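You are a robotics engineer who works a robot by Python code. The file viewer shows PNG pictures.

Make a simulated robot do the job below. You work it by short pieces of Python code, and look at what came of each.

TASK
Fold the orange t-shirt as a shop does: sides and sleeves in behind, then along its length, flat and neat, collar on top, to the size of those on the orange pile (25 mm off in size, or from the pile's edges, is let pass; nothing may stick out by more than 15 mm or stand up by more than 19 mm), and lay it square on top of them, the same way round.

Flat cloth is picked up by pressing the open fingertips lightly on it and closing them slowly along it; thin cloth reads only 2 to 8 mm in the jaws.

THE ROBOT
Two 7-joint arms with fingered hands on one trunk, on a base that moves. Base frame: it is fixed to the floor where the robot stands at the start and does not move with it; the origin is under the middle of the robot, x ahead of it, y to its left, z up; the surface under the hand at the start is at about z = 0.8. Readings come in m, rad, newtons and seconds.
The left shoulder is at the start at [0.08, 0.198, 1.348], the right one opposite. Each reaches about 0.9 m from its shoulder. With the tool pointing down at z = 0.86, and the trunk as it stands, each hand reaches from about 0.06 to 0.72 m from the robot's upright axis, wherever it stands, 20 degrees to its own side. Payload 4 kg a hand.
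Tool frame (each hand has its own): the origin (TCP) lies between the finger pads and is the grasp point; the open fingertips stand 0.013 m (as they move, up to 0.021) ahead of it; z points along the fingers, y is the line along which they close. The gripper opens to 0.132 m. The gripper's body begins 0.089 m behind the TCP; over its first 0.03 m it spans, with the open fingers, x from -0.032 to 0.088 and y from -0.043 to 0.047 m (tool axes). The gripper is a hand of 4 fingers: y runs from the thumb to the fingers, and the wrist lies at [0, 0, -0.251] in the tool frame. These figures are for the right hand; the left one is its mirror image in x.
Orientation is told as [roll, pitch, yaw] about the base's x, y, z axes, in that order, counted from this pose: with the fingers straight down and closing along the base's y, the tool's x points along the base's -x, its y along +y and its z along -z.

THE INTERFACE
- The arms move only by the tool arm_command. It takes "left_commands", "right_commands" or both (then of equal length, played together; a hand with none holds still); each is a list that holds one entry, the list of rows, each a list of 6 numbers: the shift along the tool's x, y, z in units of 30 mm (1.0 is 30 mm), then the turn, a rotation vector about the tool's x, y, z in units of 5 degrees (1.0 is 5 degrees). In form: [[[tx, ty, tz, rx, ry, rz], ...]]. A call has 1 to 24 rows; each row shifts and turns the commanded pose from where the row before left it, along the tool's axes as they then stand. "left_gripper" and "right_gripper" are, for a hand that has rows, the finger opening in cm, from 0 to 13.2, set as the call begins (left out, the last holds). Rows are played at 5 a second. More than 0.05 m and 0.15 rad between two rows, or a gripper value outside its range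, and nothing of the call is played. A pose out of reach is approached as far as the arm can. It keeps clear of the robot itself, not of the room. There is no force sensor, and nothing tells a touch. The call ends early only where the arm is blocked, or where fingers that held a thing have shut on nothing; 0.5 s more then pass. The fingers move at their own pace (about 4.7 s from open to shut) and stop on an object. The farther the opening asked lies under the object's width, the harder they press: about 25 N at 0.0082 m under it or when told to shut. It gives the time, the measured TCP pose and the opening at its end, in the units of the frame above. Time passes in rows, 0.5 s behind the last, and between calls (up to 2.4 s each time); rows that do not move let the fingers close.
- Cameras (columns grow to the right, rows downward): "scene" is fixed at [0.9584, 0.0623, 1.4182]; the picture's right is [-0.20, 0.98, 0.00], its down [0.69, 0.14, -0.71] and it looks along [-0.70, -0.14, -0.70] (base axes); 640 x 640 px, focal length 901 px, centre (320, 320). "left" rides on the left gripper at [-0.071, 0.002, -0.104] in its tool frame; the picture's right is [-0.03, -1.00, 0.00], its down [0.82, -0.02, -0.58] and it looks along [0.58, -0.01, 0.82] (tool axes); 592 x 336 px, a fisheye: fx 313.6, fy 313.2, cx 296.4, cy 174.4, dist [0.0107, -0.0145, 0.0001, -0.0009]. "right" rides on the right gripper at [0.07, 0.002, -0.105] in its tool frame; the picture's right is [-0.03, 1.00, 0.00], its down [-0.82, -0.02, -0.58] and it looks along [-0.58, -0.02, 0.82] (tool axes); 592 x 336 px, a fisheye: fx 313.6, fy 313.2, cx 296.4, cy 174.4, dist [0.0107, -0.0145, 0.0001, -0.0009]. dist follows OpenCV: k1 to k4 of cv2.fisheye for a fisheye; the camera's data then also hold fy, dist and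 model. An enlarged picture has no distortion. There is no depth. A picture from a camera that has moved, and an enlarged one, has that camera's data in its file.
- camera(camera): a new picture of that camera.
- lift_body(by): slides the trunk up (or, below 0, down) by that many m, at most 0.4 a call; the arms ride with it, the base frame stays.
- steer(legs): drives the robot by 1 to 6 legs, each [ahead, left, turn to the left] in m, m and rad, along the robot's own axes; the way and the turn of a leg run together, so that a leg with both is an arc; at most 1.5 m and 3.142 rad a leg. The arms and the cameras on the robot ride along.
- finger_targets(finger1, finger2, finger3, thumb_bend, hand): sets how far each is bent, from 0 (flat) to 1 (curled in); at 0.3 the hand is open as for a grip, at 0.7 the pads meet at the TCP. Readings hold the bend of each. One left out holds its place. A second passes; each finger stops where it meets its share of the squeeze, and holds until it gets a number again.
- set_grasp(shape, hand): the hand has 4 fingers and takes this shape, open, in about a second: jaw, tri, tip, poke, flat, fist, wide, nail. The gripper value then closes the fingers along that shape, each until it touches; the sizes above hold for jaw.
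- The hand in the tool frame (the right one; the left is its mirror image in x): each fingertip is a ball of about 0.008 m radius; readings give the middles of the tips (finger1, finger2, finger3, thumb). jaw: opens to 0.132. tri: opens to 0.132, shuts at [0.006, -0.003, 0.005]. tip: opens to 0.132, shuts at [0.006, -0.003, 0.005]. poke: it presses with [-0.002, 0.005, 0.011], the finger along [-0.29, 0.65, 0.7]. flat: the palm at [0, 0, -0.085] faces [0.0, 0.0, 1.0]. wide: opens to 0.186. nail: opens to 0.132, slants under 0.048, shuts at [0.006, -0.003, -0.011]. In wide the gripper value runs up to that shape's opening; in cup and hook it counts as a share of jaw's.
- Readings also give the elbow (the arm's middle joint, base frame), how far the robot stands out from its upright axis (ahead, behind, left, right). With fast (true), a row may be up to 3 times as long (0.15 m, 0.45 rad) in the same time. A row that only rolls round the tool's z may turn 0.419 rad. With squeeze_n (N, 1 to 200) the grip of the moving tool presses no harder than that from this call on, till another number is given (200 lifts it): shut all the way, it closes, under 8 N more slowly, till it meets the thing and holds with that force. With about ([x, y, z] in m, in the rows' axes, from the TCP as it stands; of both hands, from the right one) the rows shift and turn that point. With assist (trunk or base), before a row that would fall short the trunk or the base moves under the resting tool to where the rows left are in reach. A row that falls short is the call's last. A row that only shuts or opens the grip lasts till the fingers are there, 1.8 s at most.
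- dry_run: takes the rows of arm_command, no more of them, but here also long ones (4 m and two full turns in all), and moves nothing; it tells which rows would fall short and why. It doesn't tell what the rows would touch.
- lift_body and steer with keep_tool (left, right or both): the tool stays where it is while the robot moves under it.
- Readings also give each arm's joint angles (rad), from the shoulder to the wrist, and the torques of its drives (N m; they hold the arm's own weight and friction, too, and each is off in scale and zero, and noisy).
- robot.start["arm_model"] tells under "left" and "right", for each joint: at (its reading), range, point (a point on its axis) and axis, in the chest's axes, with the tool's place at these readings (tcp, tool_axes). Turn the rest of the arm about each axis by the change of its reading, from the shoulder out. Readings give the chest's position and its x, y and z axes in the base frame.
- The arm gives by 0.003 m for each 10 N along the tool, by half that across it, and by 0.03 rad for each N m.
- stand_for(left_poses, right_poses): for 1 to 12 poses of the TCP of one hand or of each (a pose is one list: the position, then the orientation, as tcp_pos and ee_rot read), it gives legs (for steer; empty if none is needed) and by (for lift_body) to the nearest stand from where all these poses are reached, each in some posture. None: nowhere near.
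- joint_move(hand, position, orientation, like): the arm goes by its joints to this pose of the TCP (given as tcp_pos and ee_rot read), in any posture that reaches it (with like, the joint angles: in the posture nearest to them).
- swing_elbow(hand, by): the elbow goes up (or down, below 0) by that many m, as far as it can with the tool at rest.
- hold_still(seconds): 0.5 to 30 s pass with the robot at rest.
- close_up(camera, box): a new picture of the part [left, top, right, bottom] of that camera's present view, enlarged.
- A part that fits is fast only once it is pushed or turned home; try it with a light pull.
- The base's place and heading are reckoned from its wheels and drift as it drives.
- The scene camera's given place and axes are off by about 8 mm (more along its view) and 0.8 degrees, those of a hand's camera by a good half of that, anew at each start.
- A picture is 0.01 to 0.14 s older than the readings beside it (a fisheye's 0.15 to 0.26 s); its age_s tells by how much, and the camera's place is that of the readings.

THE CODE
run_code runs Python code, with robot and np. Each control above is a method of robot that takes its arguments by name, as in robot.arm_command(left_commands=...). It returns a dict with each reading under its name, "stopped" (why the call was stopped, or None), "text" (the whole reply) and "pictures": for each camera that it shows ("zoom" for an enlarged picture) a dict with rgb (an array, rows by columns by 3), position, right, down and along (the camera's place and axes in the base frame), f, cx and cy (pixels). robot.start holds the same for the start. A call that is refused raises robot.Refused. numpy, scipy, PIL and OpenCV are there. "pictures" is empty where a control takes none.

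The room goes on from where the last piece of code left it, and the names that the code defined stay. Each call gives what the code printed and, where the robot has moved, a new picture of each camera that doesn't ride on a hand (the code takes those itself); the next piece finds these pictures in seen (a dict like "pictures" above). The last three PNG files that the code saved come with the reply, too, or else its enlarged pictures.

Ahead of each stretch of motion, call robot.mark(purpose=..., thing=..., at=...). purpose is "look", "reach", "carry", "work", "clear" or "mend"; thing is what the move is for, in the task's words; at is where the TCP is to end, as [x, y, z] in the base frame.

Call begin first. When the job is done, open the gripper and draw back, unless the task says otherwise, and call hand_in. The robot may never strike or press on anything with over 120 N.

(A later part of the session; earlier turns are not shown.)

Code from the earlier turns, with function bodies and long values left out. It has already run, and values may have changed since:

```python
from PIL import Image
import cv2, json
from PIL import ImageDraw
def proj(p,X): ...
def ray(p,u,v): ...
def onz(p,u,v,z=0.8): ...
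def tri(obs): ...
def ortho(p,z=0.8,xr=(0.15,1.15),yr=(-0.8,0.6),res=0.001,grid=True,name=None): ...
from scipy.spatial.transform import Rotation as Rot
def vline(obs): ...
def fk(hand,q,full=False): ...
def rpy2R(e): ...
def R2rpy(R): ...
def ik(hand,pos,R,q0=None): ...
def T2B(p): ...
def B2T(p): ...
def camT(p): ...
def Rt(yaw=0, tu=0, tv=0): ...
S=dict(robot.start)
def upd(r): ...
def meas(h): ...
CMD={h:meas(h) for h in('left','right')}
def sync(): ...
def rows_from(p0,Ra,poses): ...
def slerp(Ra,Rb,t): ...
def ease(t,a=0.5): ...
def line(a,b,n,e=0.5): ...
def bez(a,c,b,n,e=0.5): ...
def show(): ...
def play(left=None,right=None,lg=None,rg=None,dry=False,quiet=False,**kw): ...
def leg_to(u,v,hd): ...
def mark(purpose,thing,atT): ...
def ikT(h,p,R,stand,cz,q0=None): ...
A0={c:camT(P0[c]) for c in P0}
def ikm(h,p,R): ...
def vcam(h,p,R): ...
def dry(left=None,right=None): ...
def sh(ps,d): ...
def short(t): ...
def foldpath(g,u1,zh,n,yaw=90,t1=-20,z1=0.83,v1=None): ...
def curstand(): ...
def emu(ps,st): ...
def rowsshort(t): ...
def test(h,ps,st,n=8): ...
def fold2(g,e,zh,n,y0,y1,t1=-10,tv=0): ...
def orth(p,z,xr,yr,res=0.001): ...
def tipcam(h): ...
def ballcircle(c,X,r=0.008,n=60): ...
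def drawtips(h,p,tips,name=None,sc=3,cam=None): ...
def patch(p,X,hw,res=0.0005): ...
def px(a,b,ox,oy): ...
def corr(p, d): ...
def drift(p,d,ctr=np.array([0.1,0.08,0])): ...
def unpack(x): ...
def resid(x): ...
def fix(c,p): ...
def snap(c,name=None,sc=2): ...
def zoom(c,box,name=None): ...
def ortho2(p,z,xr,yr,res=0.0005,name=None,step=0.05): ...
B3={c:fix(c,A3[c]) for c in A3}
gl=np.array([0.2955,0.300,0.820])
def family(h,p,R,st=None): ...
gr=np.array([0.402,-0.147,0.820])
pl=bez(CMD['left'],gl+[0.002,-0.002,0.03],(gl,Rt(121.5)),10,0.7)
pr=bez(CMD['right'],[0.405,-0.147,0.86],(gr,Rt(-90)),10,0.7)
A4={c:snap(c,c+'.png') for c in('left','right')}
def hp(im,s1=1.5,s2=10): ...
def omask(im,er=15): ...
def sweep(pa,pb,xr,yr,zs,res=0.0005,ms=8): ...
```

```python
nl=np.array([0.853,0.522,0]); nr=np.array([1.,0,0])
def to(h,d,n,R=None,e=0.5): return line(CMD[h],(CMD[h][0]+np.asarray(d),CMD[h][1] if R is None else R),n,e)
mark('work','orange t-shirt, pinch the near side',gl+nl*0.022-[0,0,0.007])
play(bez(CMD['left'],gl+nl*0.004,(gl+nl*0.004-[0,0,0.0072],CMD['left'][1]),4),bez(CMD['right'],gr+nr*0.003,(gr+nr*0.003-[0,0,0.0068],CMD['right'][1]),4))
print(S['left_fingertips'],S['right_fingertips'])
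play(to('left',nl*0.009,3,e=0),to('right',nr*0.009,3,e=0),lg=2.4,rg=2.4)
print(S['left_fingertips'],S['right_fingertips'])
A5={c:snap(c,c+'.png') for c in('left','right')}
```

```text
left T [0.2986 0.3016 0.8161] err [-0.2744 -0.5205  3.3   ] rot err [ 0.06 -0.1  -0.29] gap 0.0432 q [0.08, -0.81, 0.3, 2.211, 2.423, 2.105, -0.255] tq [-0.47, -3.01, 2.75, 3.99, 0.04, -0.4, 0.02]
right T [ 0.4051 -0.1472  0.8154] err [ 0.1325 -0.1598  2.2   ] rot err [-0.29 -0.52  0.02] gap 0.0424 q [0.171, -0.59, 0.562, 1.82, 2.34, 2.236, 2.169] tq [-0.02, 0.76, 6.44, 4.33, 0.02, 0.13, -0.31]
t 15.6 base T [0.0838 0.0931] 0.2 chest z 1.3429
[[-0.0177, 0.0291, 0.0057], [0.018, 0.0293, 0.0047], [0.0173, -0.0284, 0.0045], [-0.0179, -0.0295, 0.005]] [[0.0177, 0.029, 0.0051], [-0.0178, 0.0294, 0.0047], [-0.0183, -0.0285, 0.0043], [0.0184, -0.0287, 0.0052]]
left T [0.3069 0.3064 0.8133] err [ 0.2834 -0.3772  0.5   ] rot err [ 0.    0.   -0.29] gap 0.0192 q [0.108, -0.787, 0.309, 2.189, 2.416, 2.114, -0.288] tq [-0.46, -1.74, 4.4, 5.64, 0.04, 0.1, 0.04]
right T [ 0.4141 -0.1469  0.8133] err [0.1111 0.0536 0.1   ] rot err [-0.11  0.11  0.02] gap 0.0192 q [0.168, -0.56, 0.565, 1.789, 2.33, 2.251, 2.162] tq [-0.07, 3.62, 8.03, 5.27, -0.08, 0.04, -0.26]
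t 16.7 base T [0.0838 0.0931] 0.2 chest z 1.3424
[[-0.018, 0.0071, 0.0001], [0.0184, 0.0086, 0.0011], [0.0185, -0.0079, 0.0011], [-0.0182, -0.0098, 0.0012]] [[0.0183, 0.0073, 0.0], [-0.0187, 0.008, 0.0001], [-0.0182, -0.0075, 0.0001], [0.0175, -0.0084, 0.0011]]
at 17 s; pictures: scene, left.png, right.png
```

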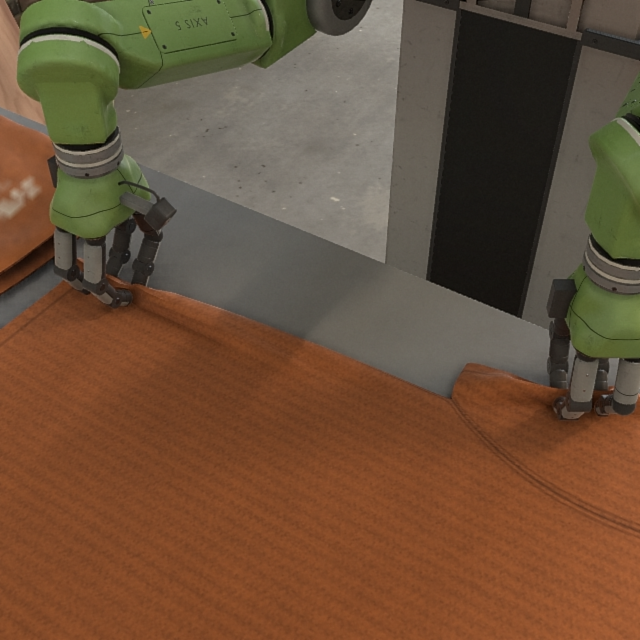

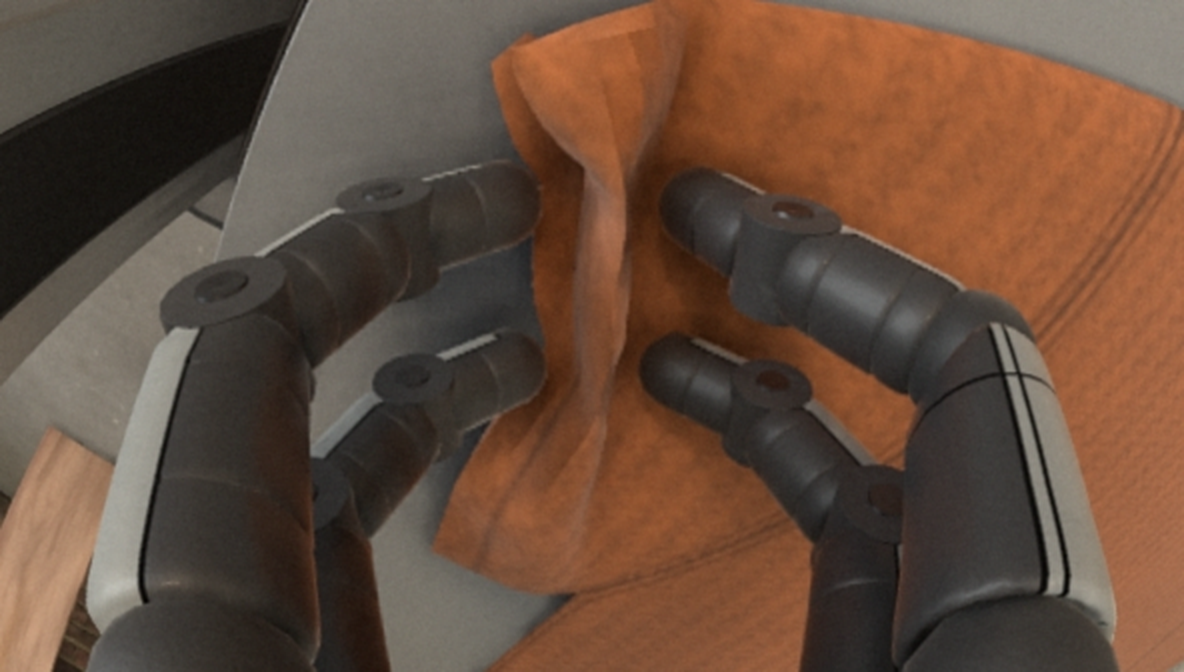

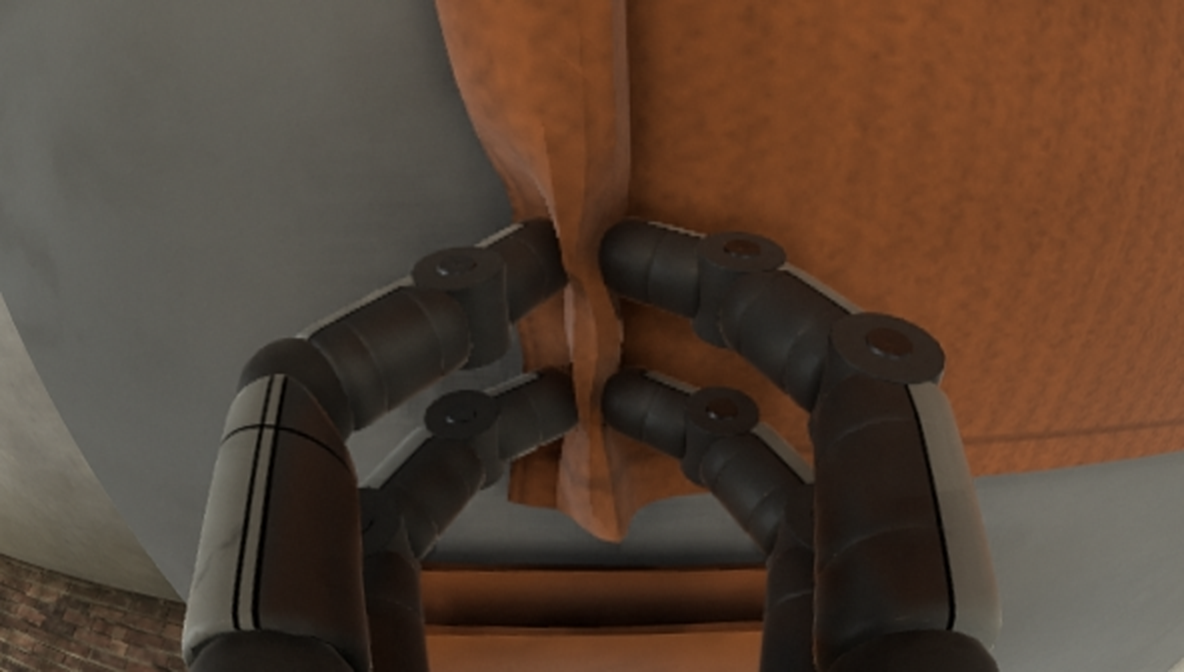

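```python
play(to('left',nl*0.003,4,e=0),to('right',nr*0.003,4,e=0),lg=0,rg=0)
print(S['left_fingertips'],S['right_fingertips'])
A5={c:snap(c,c+'.png') for c in('left','right')}
```

```text
left T [0.3082 0.3078 0.814 ] err [-0.9909 -0.5116  1.2   ] rot err [ 0.06 -0.1  -0.29] gap 0.0112 q [0.117, -0.784, 0.311, 2.185, 2.414, 2.117, -0.298] tq [0.33, -1.68, 4.2, 5.2, -0.22, -0.21, 0.02]
right T [ 0.4175 -0.1472  0.8136] err [ 0.5038 -0.1899  0.4   ] rot err [-0.11  0.11  0.08] gap 0.0104 q [0.166, -0.546, 0.565, 1.777, 2.328, 2.257, 2.162] tq [0.23, 3.32, 8.11, 5.02, -0.07, -0.04, -0.28]
t 19.3 base T [0.0838 0.0931] 0.2 chest z 1.3427
[[-0.0183, 0.0081, 0.0017], [0.0178, 0.009, 0.0023], [0.0182, -0.0073, 0.0018], [-0.0175, -0.0075, 0.0029]] [[0.0184, 0.0077, 0.0018], [-0.0173, 0.0083, 0.0017], [-0.0185, -0.0078, 0.0016], [0.0174, -0.0084, 0.0022]]
at 19 s; pictures: scene, left.png, right.png
```

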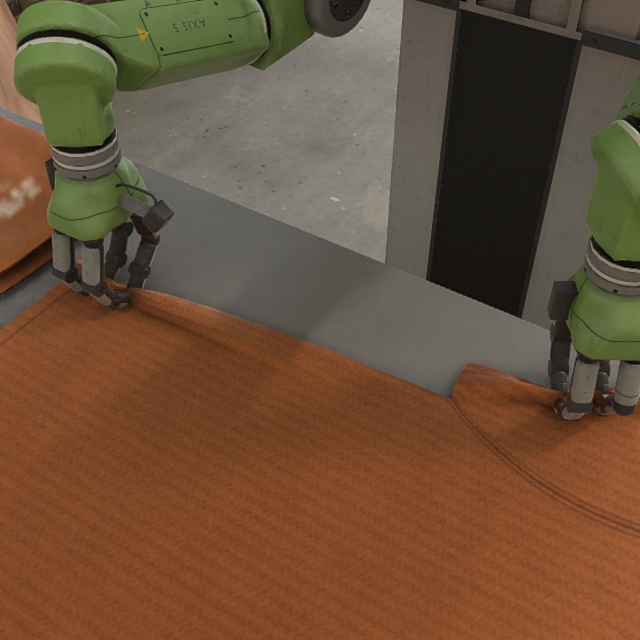

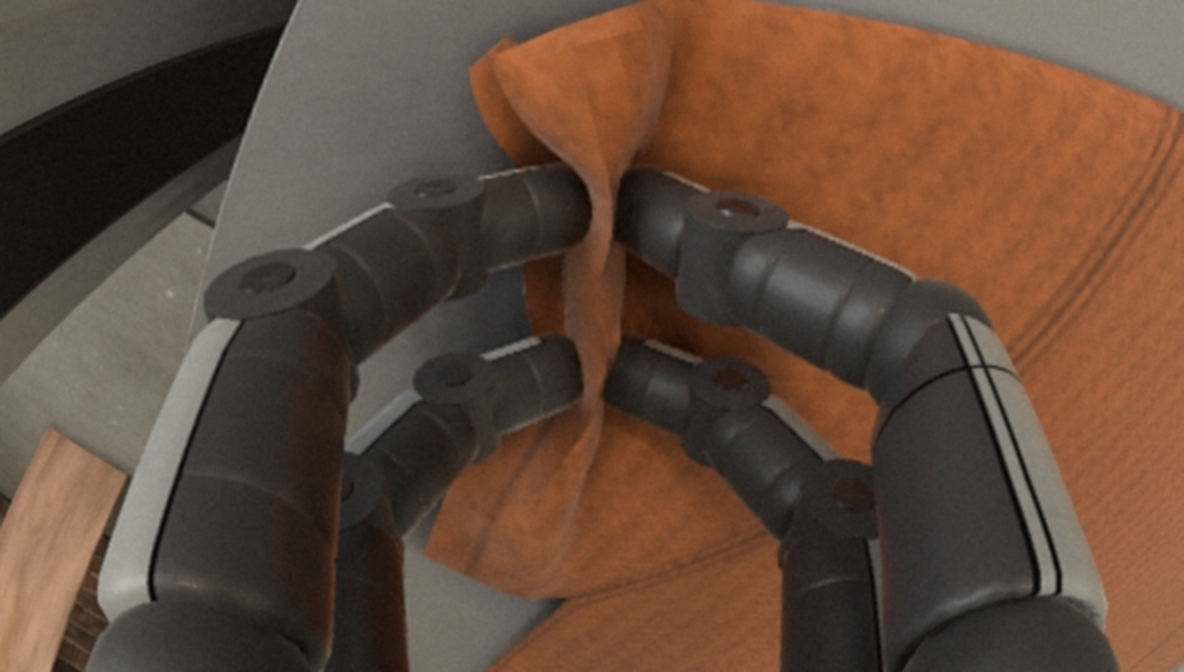

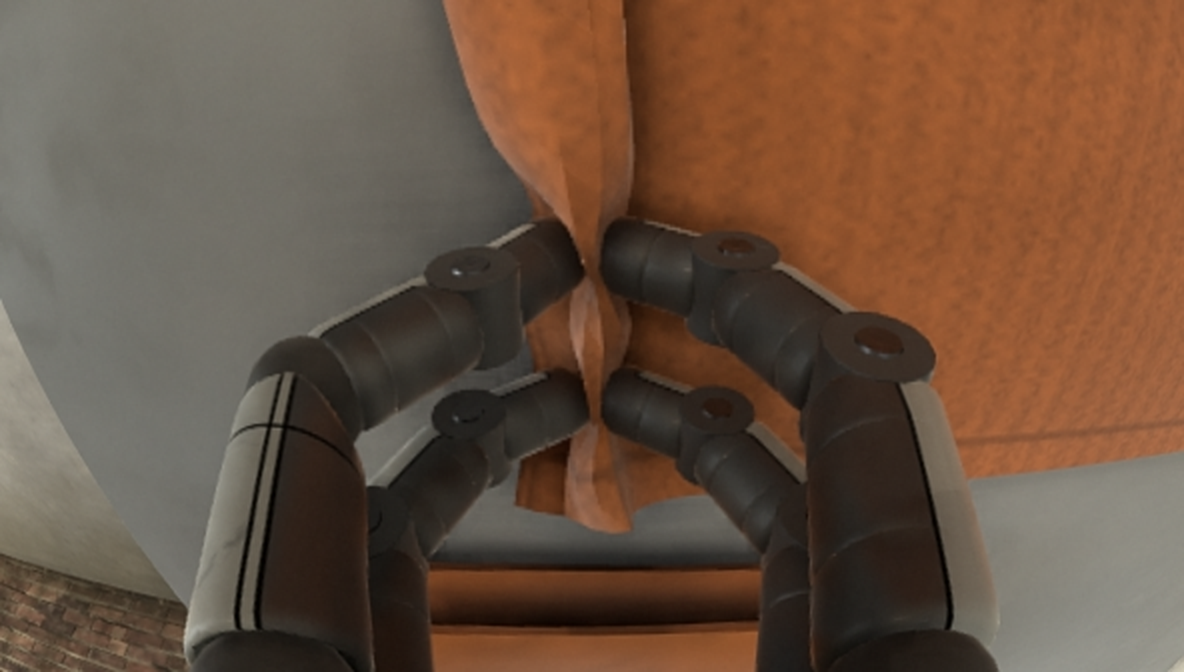

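```python
SC0=fix('scene',A0['scene'])
def shift(pa,pb,X,hw=0.03,ms=0.03,res=0.0005,zb=None):
    a=hp(orth(pa,X[2],(X[0]-hw,X[0]+hw),(X[1]-hw,X[1]+hw),res),1.2,6); b=hp(orth(pb,X[2] if zb is None else zb,(X[0]-hw-ms,X[0]+hw+ms),(X[1]-hw-ms,X[1]+hw+ms),res),1.2,6)
    r=cv2.matchTemplate(b,a,cv2.TM_CCOEFF_NORMED); _,mx,_,l=cv2.minMaxLoc(r)
    return np.array([ms-l[1]*res,ms-l[0]*res]),round(mx,2)
sc=snap('scene')
for X in ([0.48,-0.15],[0.48,0],[0.48,0.15],[0.48,0.3],[0.6,-0.1],[0.6,0.05],[0.55,0.25],[0.68,-0.02]):
    print(X,shift(SC0,sc,X+[0.803]))
ortho2(sc,0.803,(0.2,0.75),(-0.3,0.45),res=0.0007,name='o.png')
```

```text
[0.48, -0.15] (array([-0.0085, -0.0005]), 0.83)
[0.48, 0] (array([-0.008, -0.003]), 0.9)
[0.48, 0.15] (array([-0.009, -0.004]), 0.92)
[0.48, 0.3] (array([-0.0095, -0.0055]), 0.95)
[0.6, -0.1] (array([0.004, 0.004]), 0.95)
[0.6, 0.05] (array([-0.0085, -0.003 ]), 0.94)
[0.55, 0.25] (array([-0.0095, -0.005 ]), 0.93)
[0.68, -0.02] (array([-0.009 , -0.0095]), 0.96)
at 19 s; pictures: o.png
```

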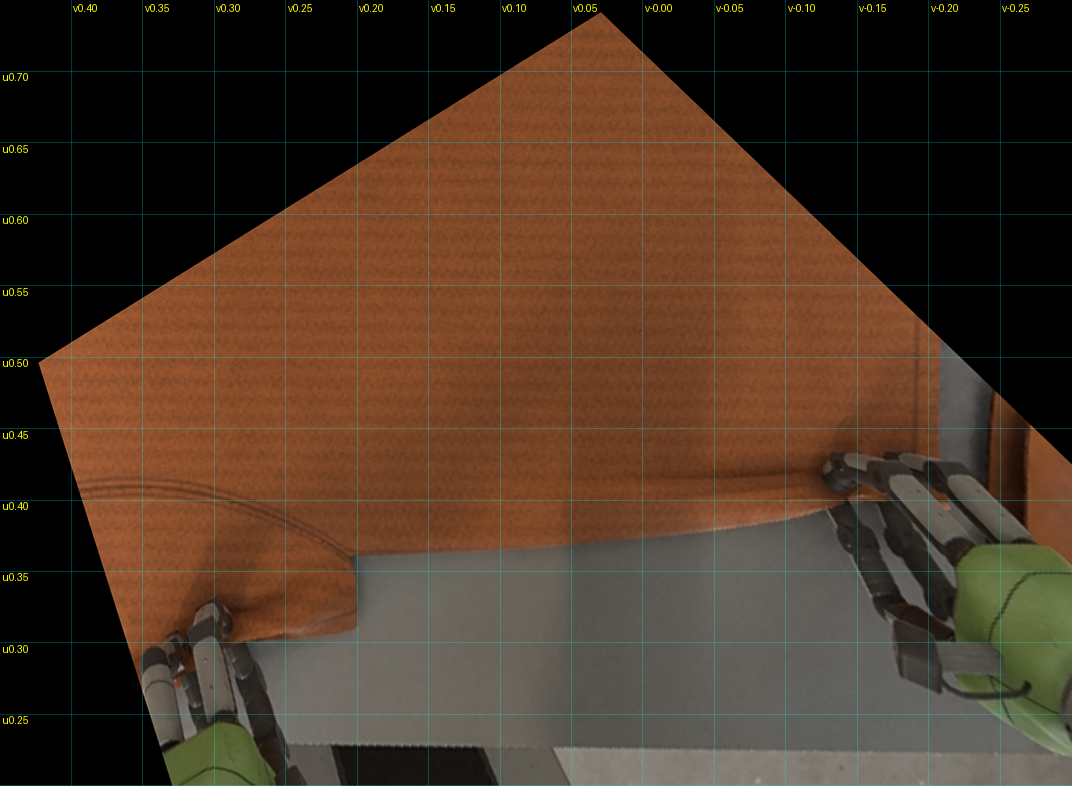

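```python
def arc(h,e,zh,n,y0,y1,t0=0,t1=-10,tv=0,ee=0.6):
    g=CMD[h][0]; o=[]
    for i in range(1,n+1):
        s=ease(i/n,ee); p=g+(np.asarray(e)-g)*s; p[2]+=zh*np.sin(np.pi*s)**0.9
        o.append((p,Rt(y0+(y1-y0)*s,t0+(t1-t0)*s*s,tv*np.sin(np.pi*s))))
    return o
el=[0.628,0.308,0.829]; er=[0.517,-0.147,0.827]
pl=arc('left',el,0.135,22,121.5,58.5,0,-10,15); pr=arc('right',er,0.038,22,-90,-90,0,-15)
t=dry(pl,pr); print(t)
if 'every row' in t:
    mark('work','orange t-shirt, fold near side and sleeve in',el)
    play(pl,pr)
    A6={c:snap(c,c+'.png') for c in('left','right')}
```

```text
every row is in reach
left T [0.6275 0.3069 0.8288] err [-0.461  -1.1377 -0.2   ] rot err [0.02 0.04 0.1 ] gap 0.0108 q [0.031, 0.281, 0.586, 0.735, 2.346, 2.22, -1.37] tq [0.52, 13.2, 12.89, 6.06, -0.1, 0.18, 0.0]
right T [ 0.5182 -0.1472  0.8264] err [ 1.2078 -0.2188 -0.6   ] rot err [-0.11  0.01  0.02] gap 0.01 q [0.101, -0.052, 0.614, 1.173, 2.007, 2.648, 1.929] tq [0.38, 11.59, 11.38, 5.4, -0.1, 0.17, -0.29]
t 24.7 base T [0.0838 0.0931] 0.2 chest z 1.3466
at 25 s; pictures: scene, left.png, right.png
```

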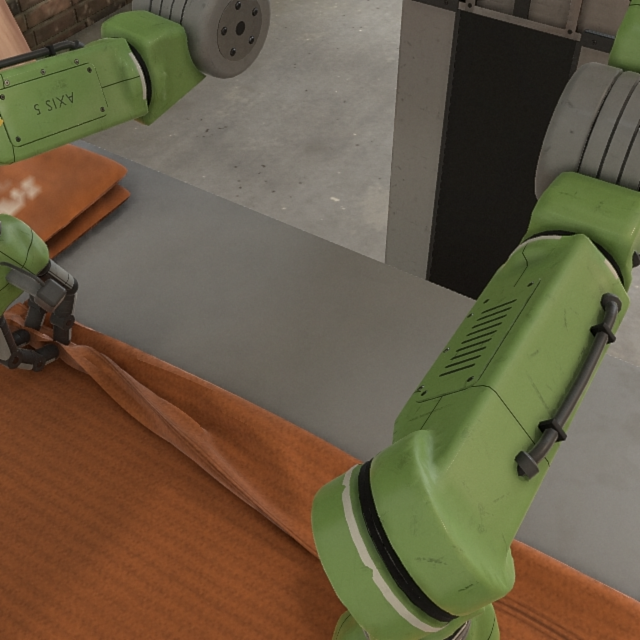

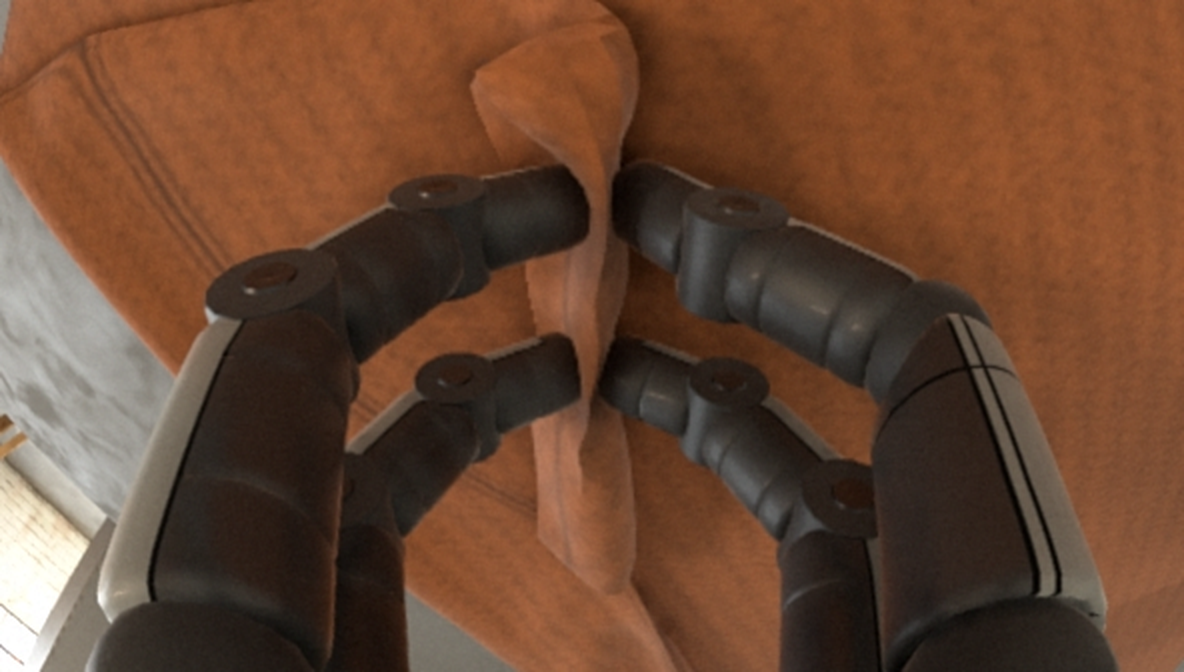

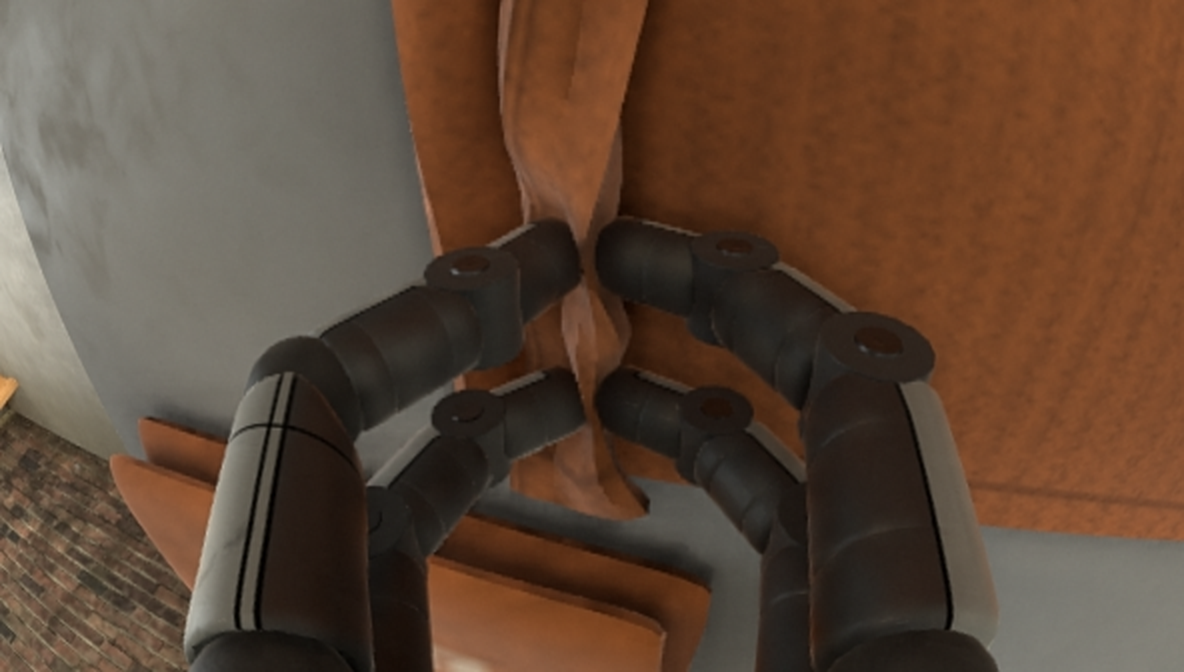

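```python
sc=snap('scene','scene.png')
for X in ([0.6,-0.1],[0.6,0.05],[0.68,-0.02]):
    print(X,shift(SC0,sc,X+[0.803],ms=0.02))
ortho2(sc,0.806,(0.35,0.75),(-0.3,0.5),res=0.0007,name='o.png')
a=ortho2(A6['left'],0.806,(0.4,0.75),(0.1,0.55),res=0.0007); b=ortho2(A6['right'],0.806,(0.4,0.75),(-0.35,0.0),res=0.0007)
M=Image.new('RGB',(a.size[0]+b.size[0],a.size[1])); M.paste(a,(0,0)); M.paste(b,(a.size[0],0)); M.save('o2.png')
```

```text
[0.6, -0.1] (array([-0.0085, -0.009 ]), 0.96)
[0.6, 0.05] (array([-0.0085, -0.003 ]), 0.93)
[0.68, -0.02] (array([-0.009 , -0.0095]), 0.96)
at 25 s; pictures: scene.png, o.png, o2.png
```

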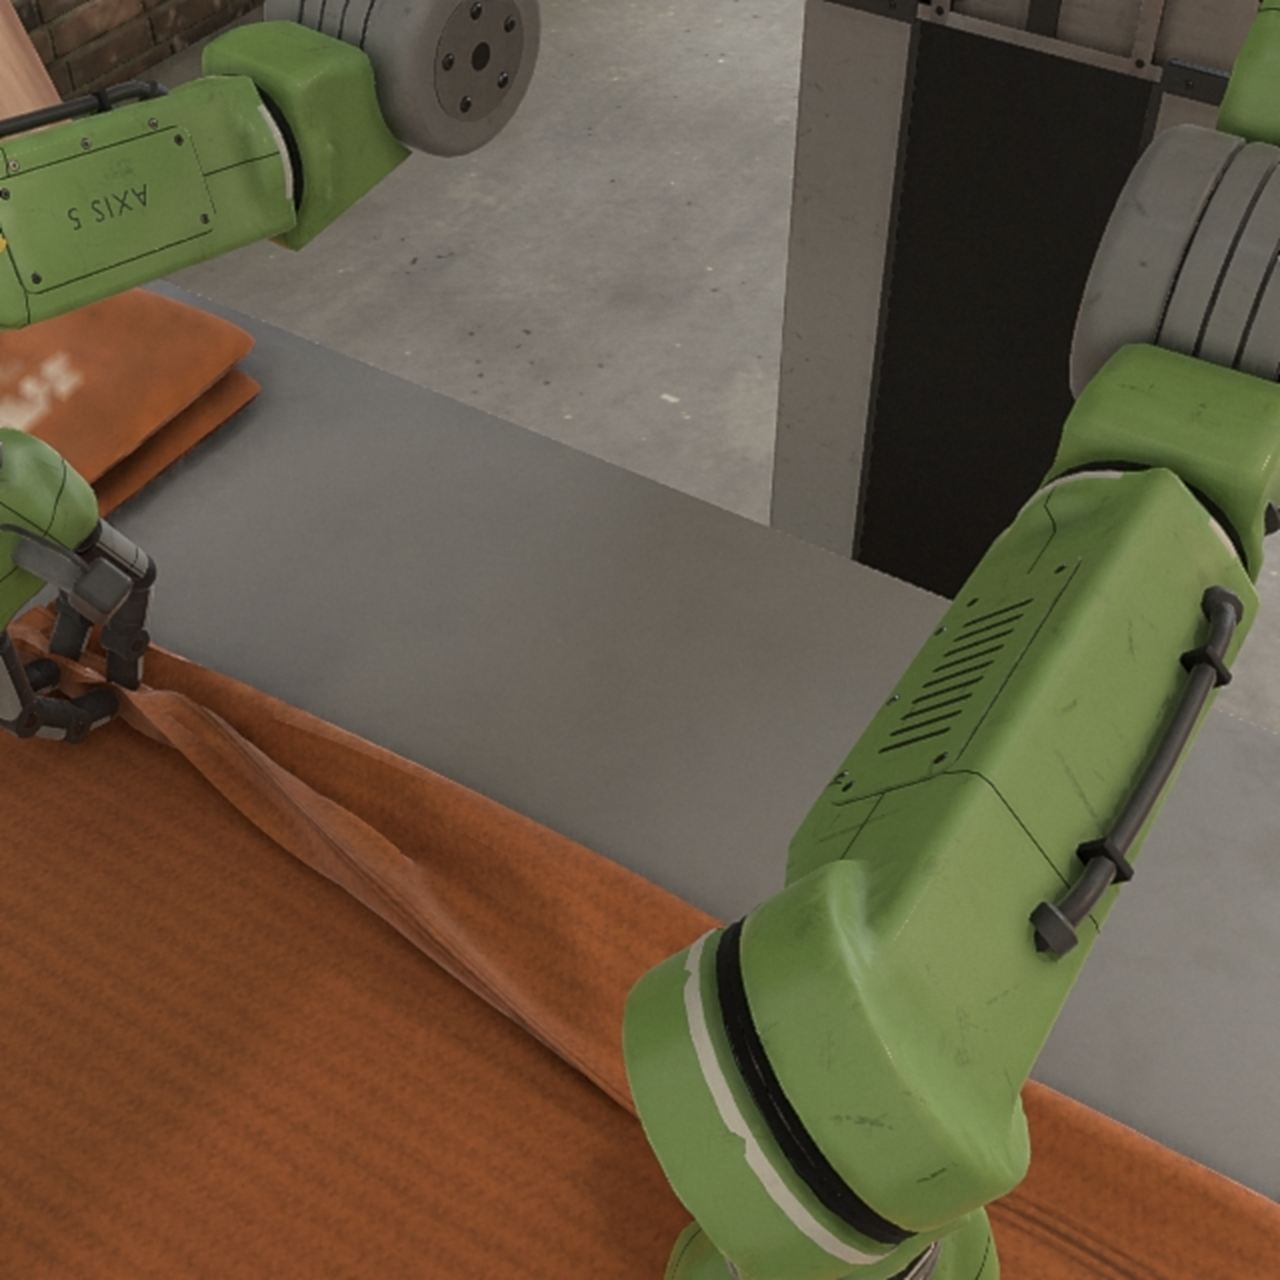

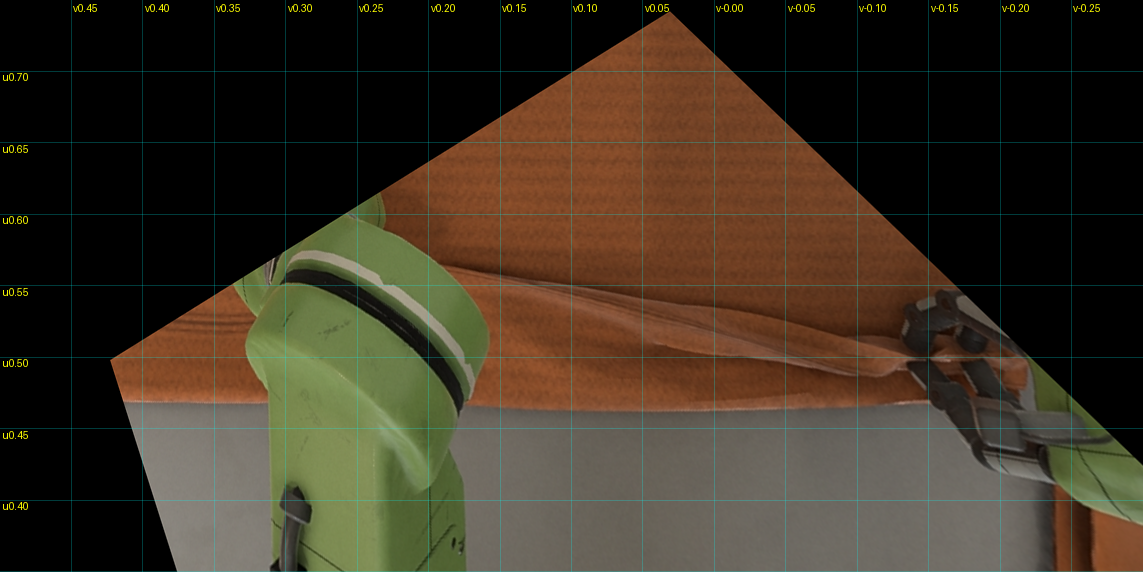

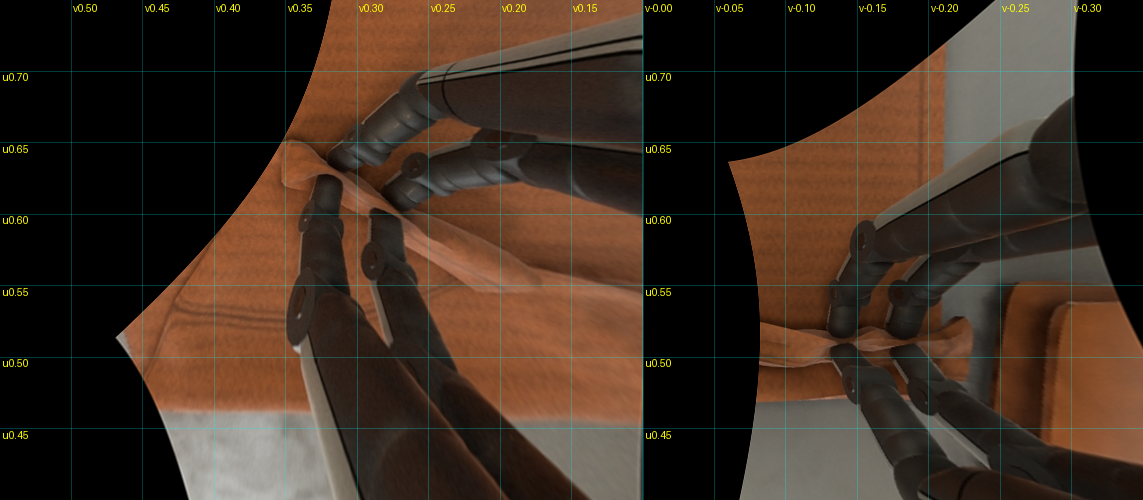

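```python
nl2=np.array([0.853,-0.522,0])
mark('clear','orange t-shirt',CMD['left'][0]+nl2*0.04+[0,0,0.07])
pl=bez(CMD['left'],CMD['left'][0]+nl2*0.045+[0,0,0.005],(CMD['left'][0]+nl2*0.04+[0,0,0.07],Rt(58.5,0)),12,0.7)
pr=bez(CMD['right'],CMD['right'][0]+[0.05,0,0.005],(CMD['right'][0]+[0.05,0,0.075],Rt(-90,0)),12,0.7)
t=dry(pl,pr); print(t)
if 'every row' in t:
    play(pl,pr,lg=4.2,rg=4.2)
    A7={c:snap(c,c+'.png') for c in('left','right')}
```

```text
every row is in reach
left T [0.6613 0.2867 0.9   ] err [-0.8341 -0.4467  1.    ] rot err [ 0.09  0.15 -0.03] gap 0.0412 q [-0.009, 0.197, 0.745, 0.878, 2.302, 2.295, -1.379] tq [0.33, 13.01, 12.99, 6.03, -0.1, 0.15, -0.03]
right T [ 0.5671 -0.147   0.9024] err [ 0.0511 -0.0424  0.4   ] rot err [0.11 0.29 0.02] gap 0.0424 q [0.106, -0.096, 0.714, 1.375, 2.035, 2.653, 1.927] tq [0.16, 12.56, 11.51, 5.22, 0.01, 0.1, -0.3]
t 27.6 base T [0.0838 0.0931] 0.2 chest z 1.3466
at 28 s; pictures: scene, left.png, right.png
```

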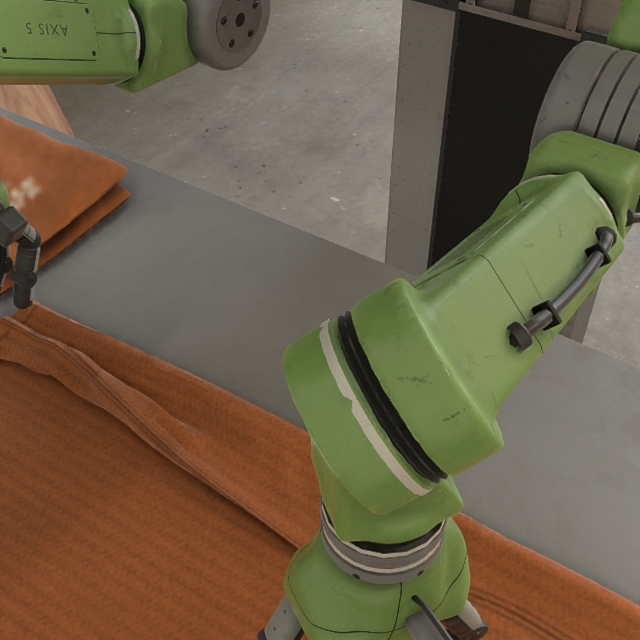

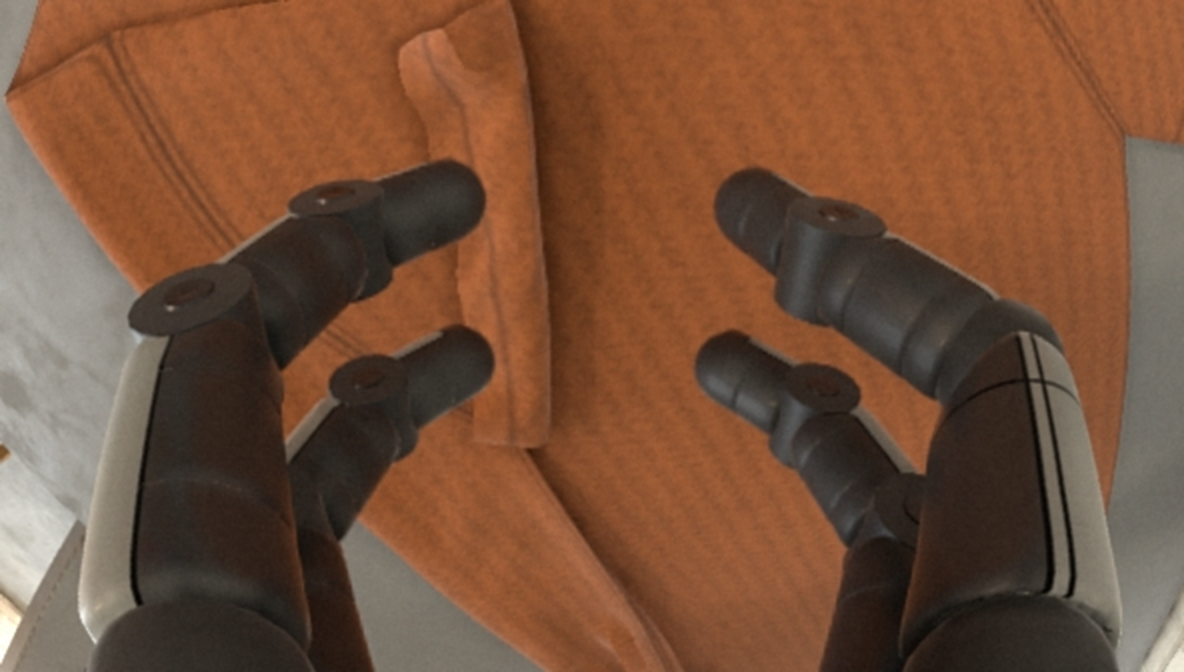

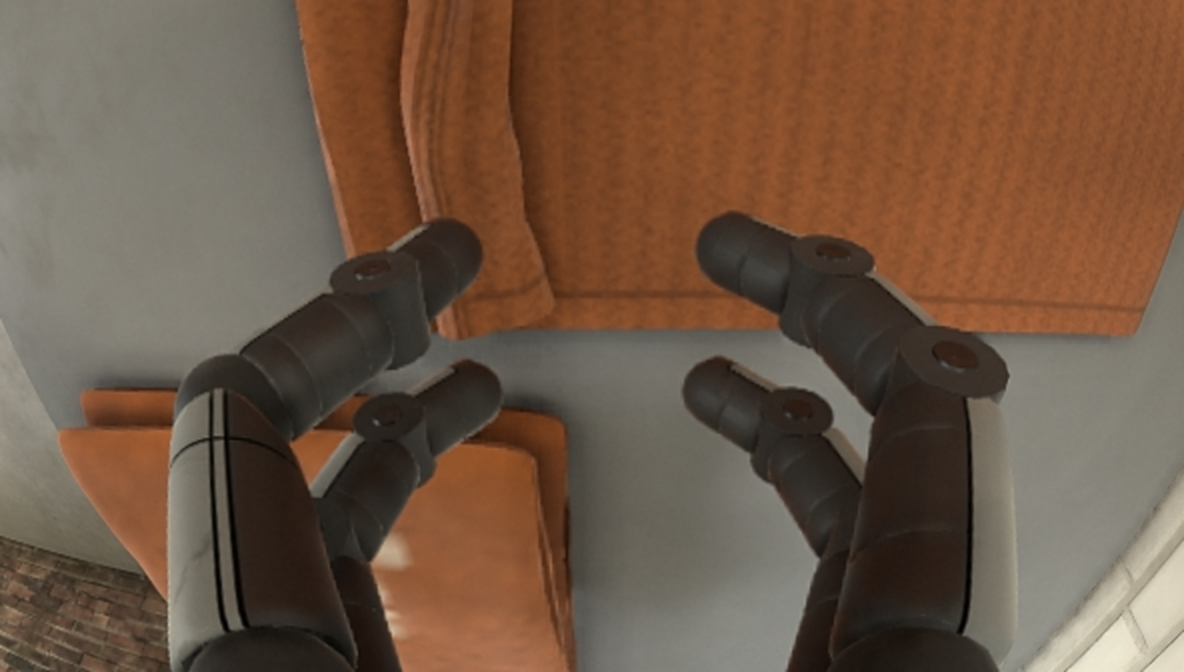

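```python
z1=zoom('scene',[0,280,320,600],'z1.png')
a=ortho2(A7['left'],0.808,(0.4,0.95),(0.05,0.5),res=0.0007); b=ortho2(A7['right'],0.808,(0.4,0.95),(-0.3,0.0),res=0.0007)
M=Image.new('RGB',(a.size[0]+b.size[0],a.size[1])); M.paste(a,(0,0)); M.paste(b,(a.size[0],0)); M.save('o2.png')
z2=zoom('right',[130,0,330,200],'z2.png')
```

```text
at 28 s; pictures: z1.png, o2.png, z2.png
```

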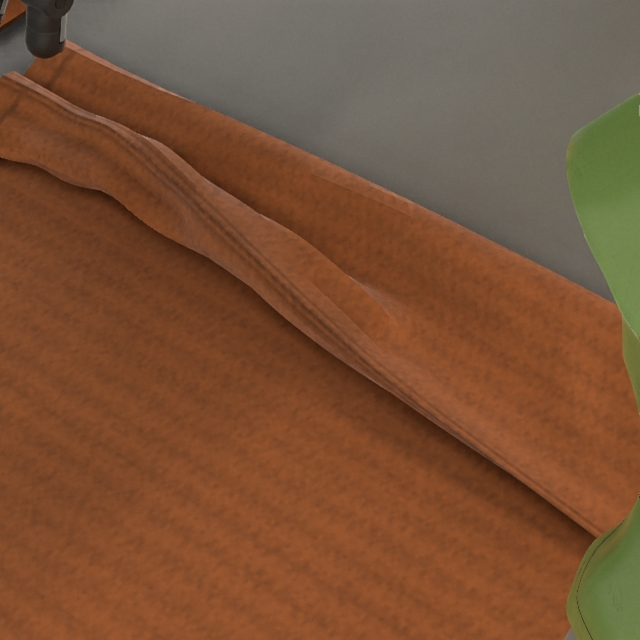

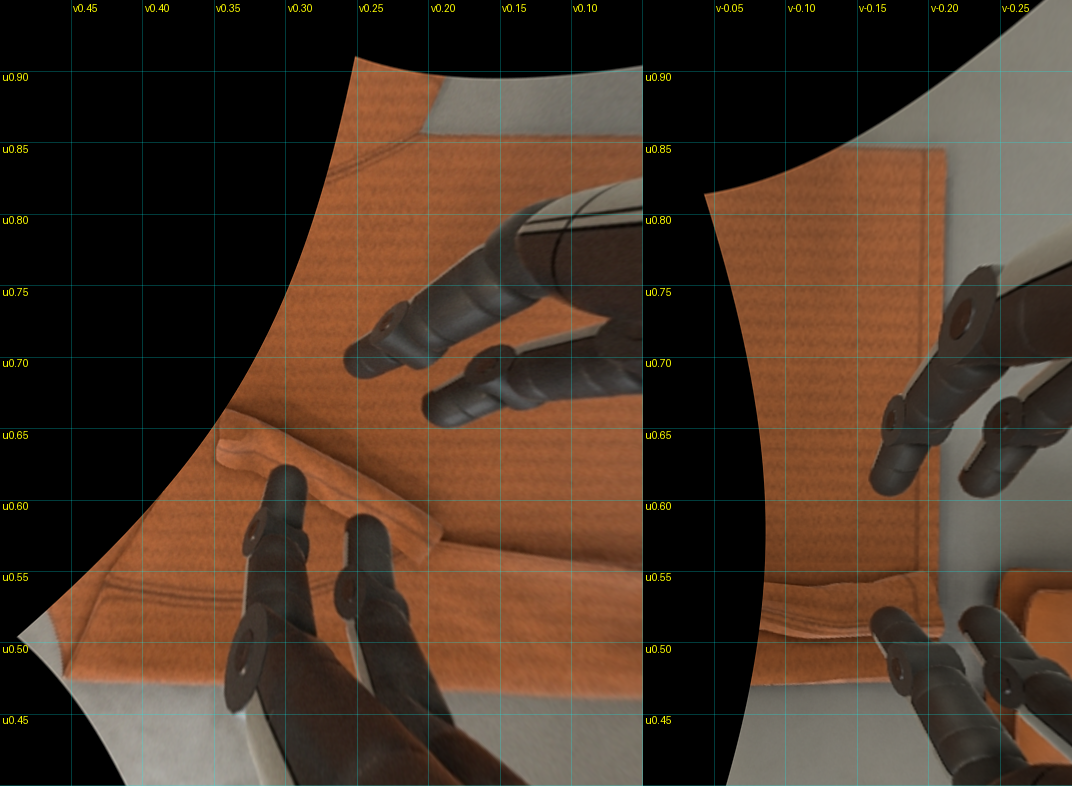

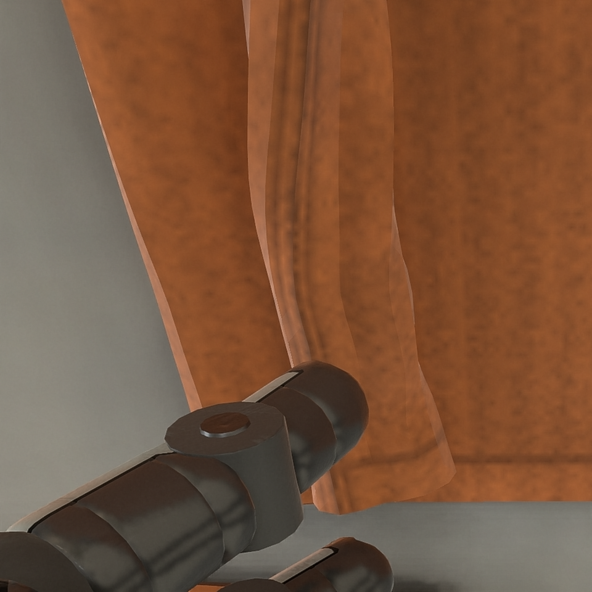

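```python
def hmap(pa,pb,xr,yr,zs,res=0.0007,win=25,s1=1.0,s2=5,off=(0,0)):
    sc=[]
    for z in zs:
        a=orth(pa,z,xr,yr,res); b=orth(pb,z,(xr[0]+off[0],xr[1]+off[0]),(yr[0]+off[1],yr[1]+off[1]),res)
        h=min(a.shape[0],b.shape[0]); w=min(a.shape[1],b.shape[1]); a=a[:h,:w]; b=b[:h,:w]
        ha,hb=hp(a,s1,s2),hp(b,s1,s2); f=lambda x:cv2.GaussianBlur(x,(0,0),win/3)
        n=f(ha*hb)/np.sqrt(f(ha*ha)*f(hb*hb)+1e-6); n[~(omask(a,5)&omask(b,5))]=-1; sc.append(n)
    sc=np.array(sc); return np.array(zs)[sc.argmax(0)],sc.max(0)
def showh(H,C,xr,yr,res,lo,hi,th=0.5,name=None,step=0.02):
    im=cv2.applyColorMap(np.clip((H-lo)/(hi-lo)*255,0,255).astype(np.uint8),cv2.COLORMAP_TURBO)[...,::-1].copy(); im[C<th]=40
    im=Image.fromarray(im); d=ImageDraw.Draw(im); k=int(round(step/res))
    for i in range(k//2,H.shape[0],k):
        for j in range(k//2,H.shape[1],k):
            if C[i,j]>=th: d.text((j-5,i-5),'%d'%round((H[i,j]-0.8)*1000),fill=(255,255,255) if (H[i,j]-lo)/(hi-lo)<0.2 else (0,0,0))
    if name: im.save(name)
    return im
xr=(0.44,0.64); yr=(-0.22,0.0); zs=np.arange(0.798,0.835,0.001)
H,C=hmap(z1,A7['right'],xr,yr,zs,res=0.0005)
a=showh(H,C,xr,yr,0.0005,0.8,0.83,0.45,step=0.0125); b=ortho2(z1,0.808,xr,yr); c=ortho2(A7['right'],0.808,xr,yr)
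M=Image.new('RGB',(a.size[0]*3,a.size[1])); [M.paste(x,(i*a.size[0],0)) for i,x in enumerate((a,b,c))]; M.save('h1.png')
xr=(0.44,0.72); yr=(0.12,0.47)
H,C=hmap(A6['left'],A7['left'],xr,yr,zs,res=0.0005)
showh(H,C,xr,yr,0.0005,0.8,0.83,0.6,'h2.png')
```

```text
at 28 s; pictures: h1.png, h2.png
```

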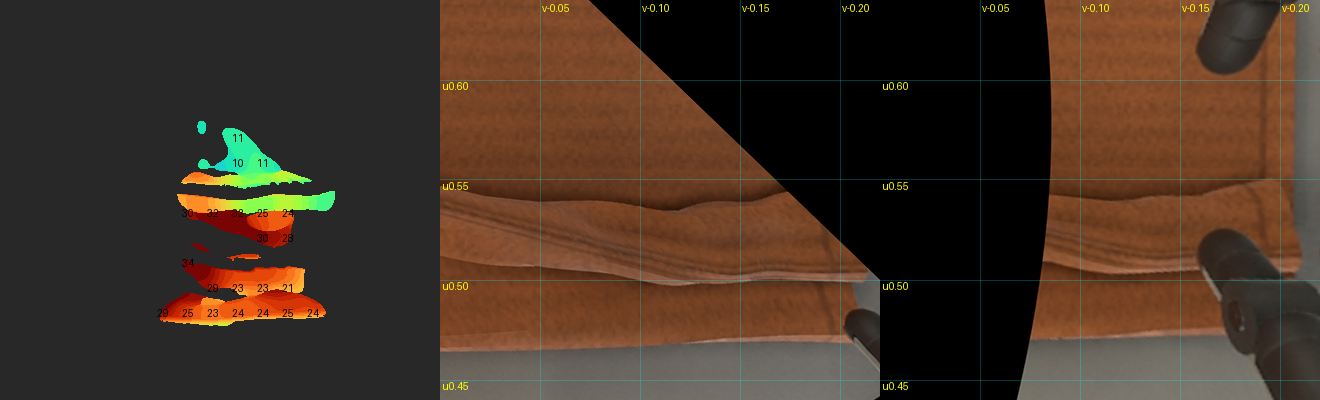

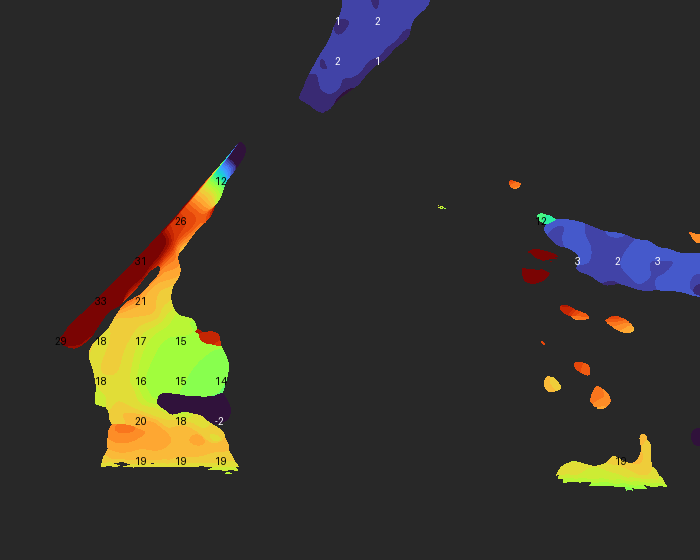

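```python
def lean(yaw,d,ang):
    # tool down with this yaw, fingers leaned toward the level direction d by ang (deg)
    d=np.asarray(d,float); ax=np.cross([0,0,-1.],d); ax/=np.linalg.norm(ax)
    return Rot.from_rotvec(ax*np.radians(ang)).as_matrix()@Rt(yaw)
def atball(R,B,half=0.029):
    # TCP such that the lower pair of tips is centred on B
    o=min((R@np.array([0,s*half,0.005]) for s in(1,-1)),key=lambda x:x[2]); return (np.asarray(B,float)-o,R)
dl=np.array([0.863,-0.506,0]); dr_=np.array([1.,0,0])
RL=lean(59.5,dl,25); RR=lean(-90,dr_,25); zb=0.8158
def stroke(h,R,B0,d,L,n1=9,n2=9,n3=4,up=0.035):
    B0=np.asarray(B0,float); a=atball(R,B0); b=atball(R,B0+d*L); c=atball(R,B0+d*(L+0.03)+[0,0,up])
    return bez(CMD[h],a[0]+[0,0,0.05]-d*0.01,a,n1,0.7)+line(a,b,n2,0.2)+bez(b,b[0]+d*0.02,c,n3,0.3)
pl=stroke('left',RL,[0.5775,0.286,zb],dl,0.085); pr=stroke('right',RR,[0.487,-0.135,zb],dr_,0.085)
t=dry(pl,pr); print(t)
if 'every row' in t:
    mark('mend','orange t-shirt, smooth out the turned-back edges',pr[-5][0])
    play(pl,pr)
    A8={c:snap(c,c+'.png') for c in('left','right')}
```

```text
every row is in reach
left T [0.6964 0.2146 0.8687] err [-1.123  -0.956   1.1126] rot err [-0.18  0.13 -0.24] gap 0.0412 q [-0.049, 0.07, 0.52, 1.246, 2.808, 1.742, -1.007] tq [0.57, 11.54, 12.09, 6.2, 0.21, -0.08, -0.04]
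right T [ 0.6265 -0.1349  0.8682] err [0.333  0.1352 0.6125] rot err [-0.    0.19  0.02] gap 0.0412 q [0.086, -0.143, 0.428, 1.653, 2.609, 1.815, 2.491] tq [0.01, 10.35, 10.45, 5.74, 0.03, -0.19, -0.29]
t 32.4 base T [0.0838 0.0931] 0.2 chest z 1.3392
at 32 s; pictures: scene, left.png, right.png
```

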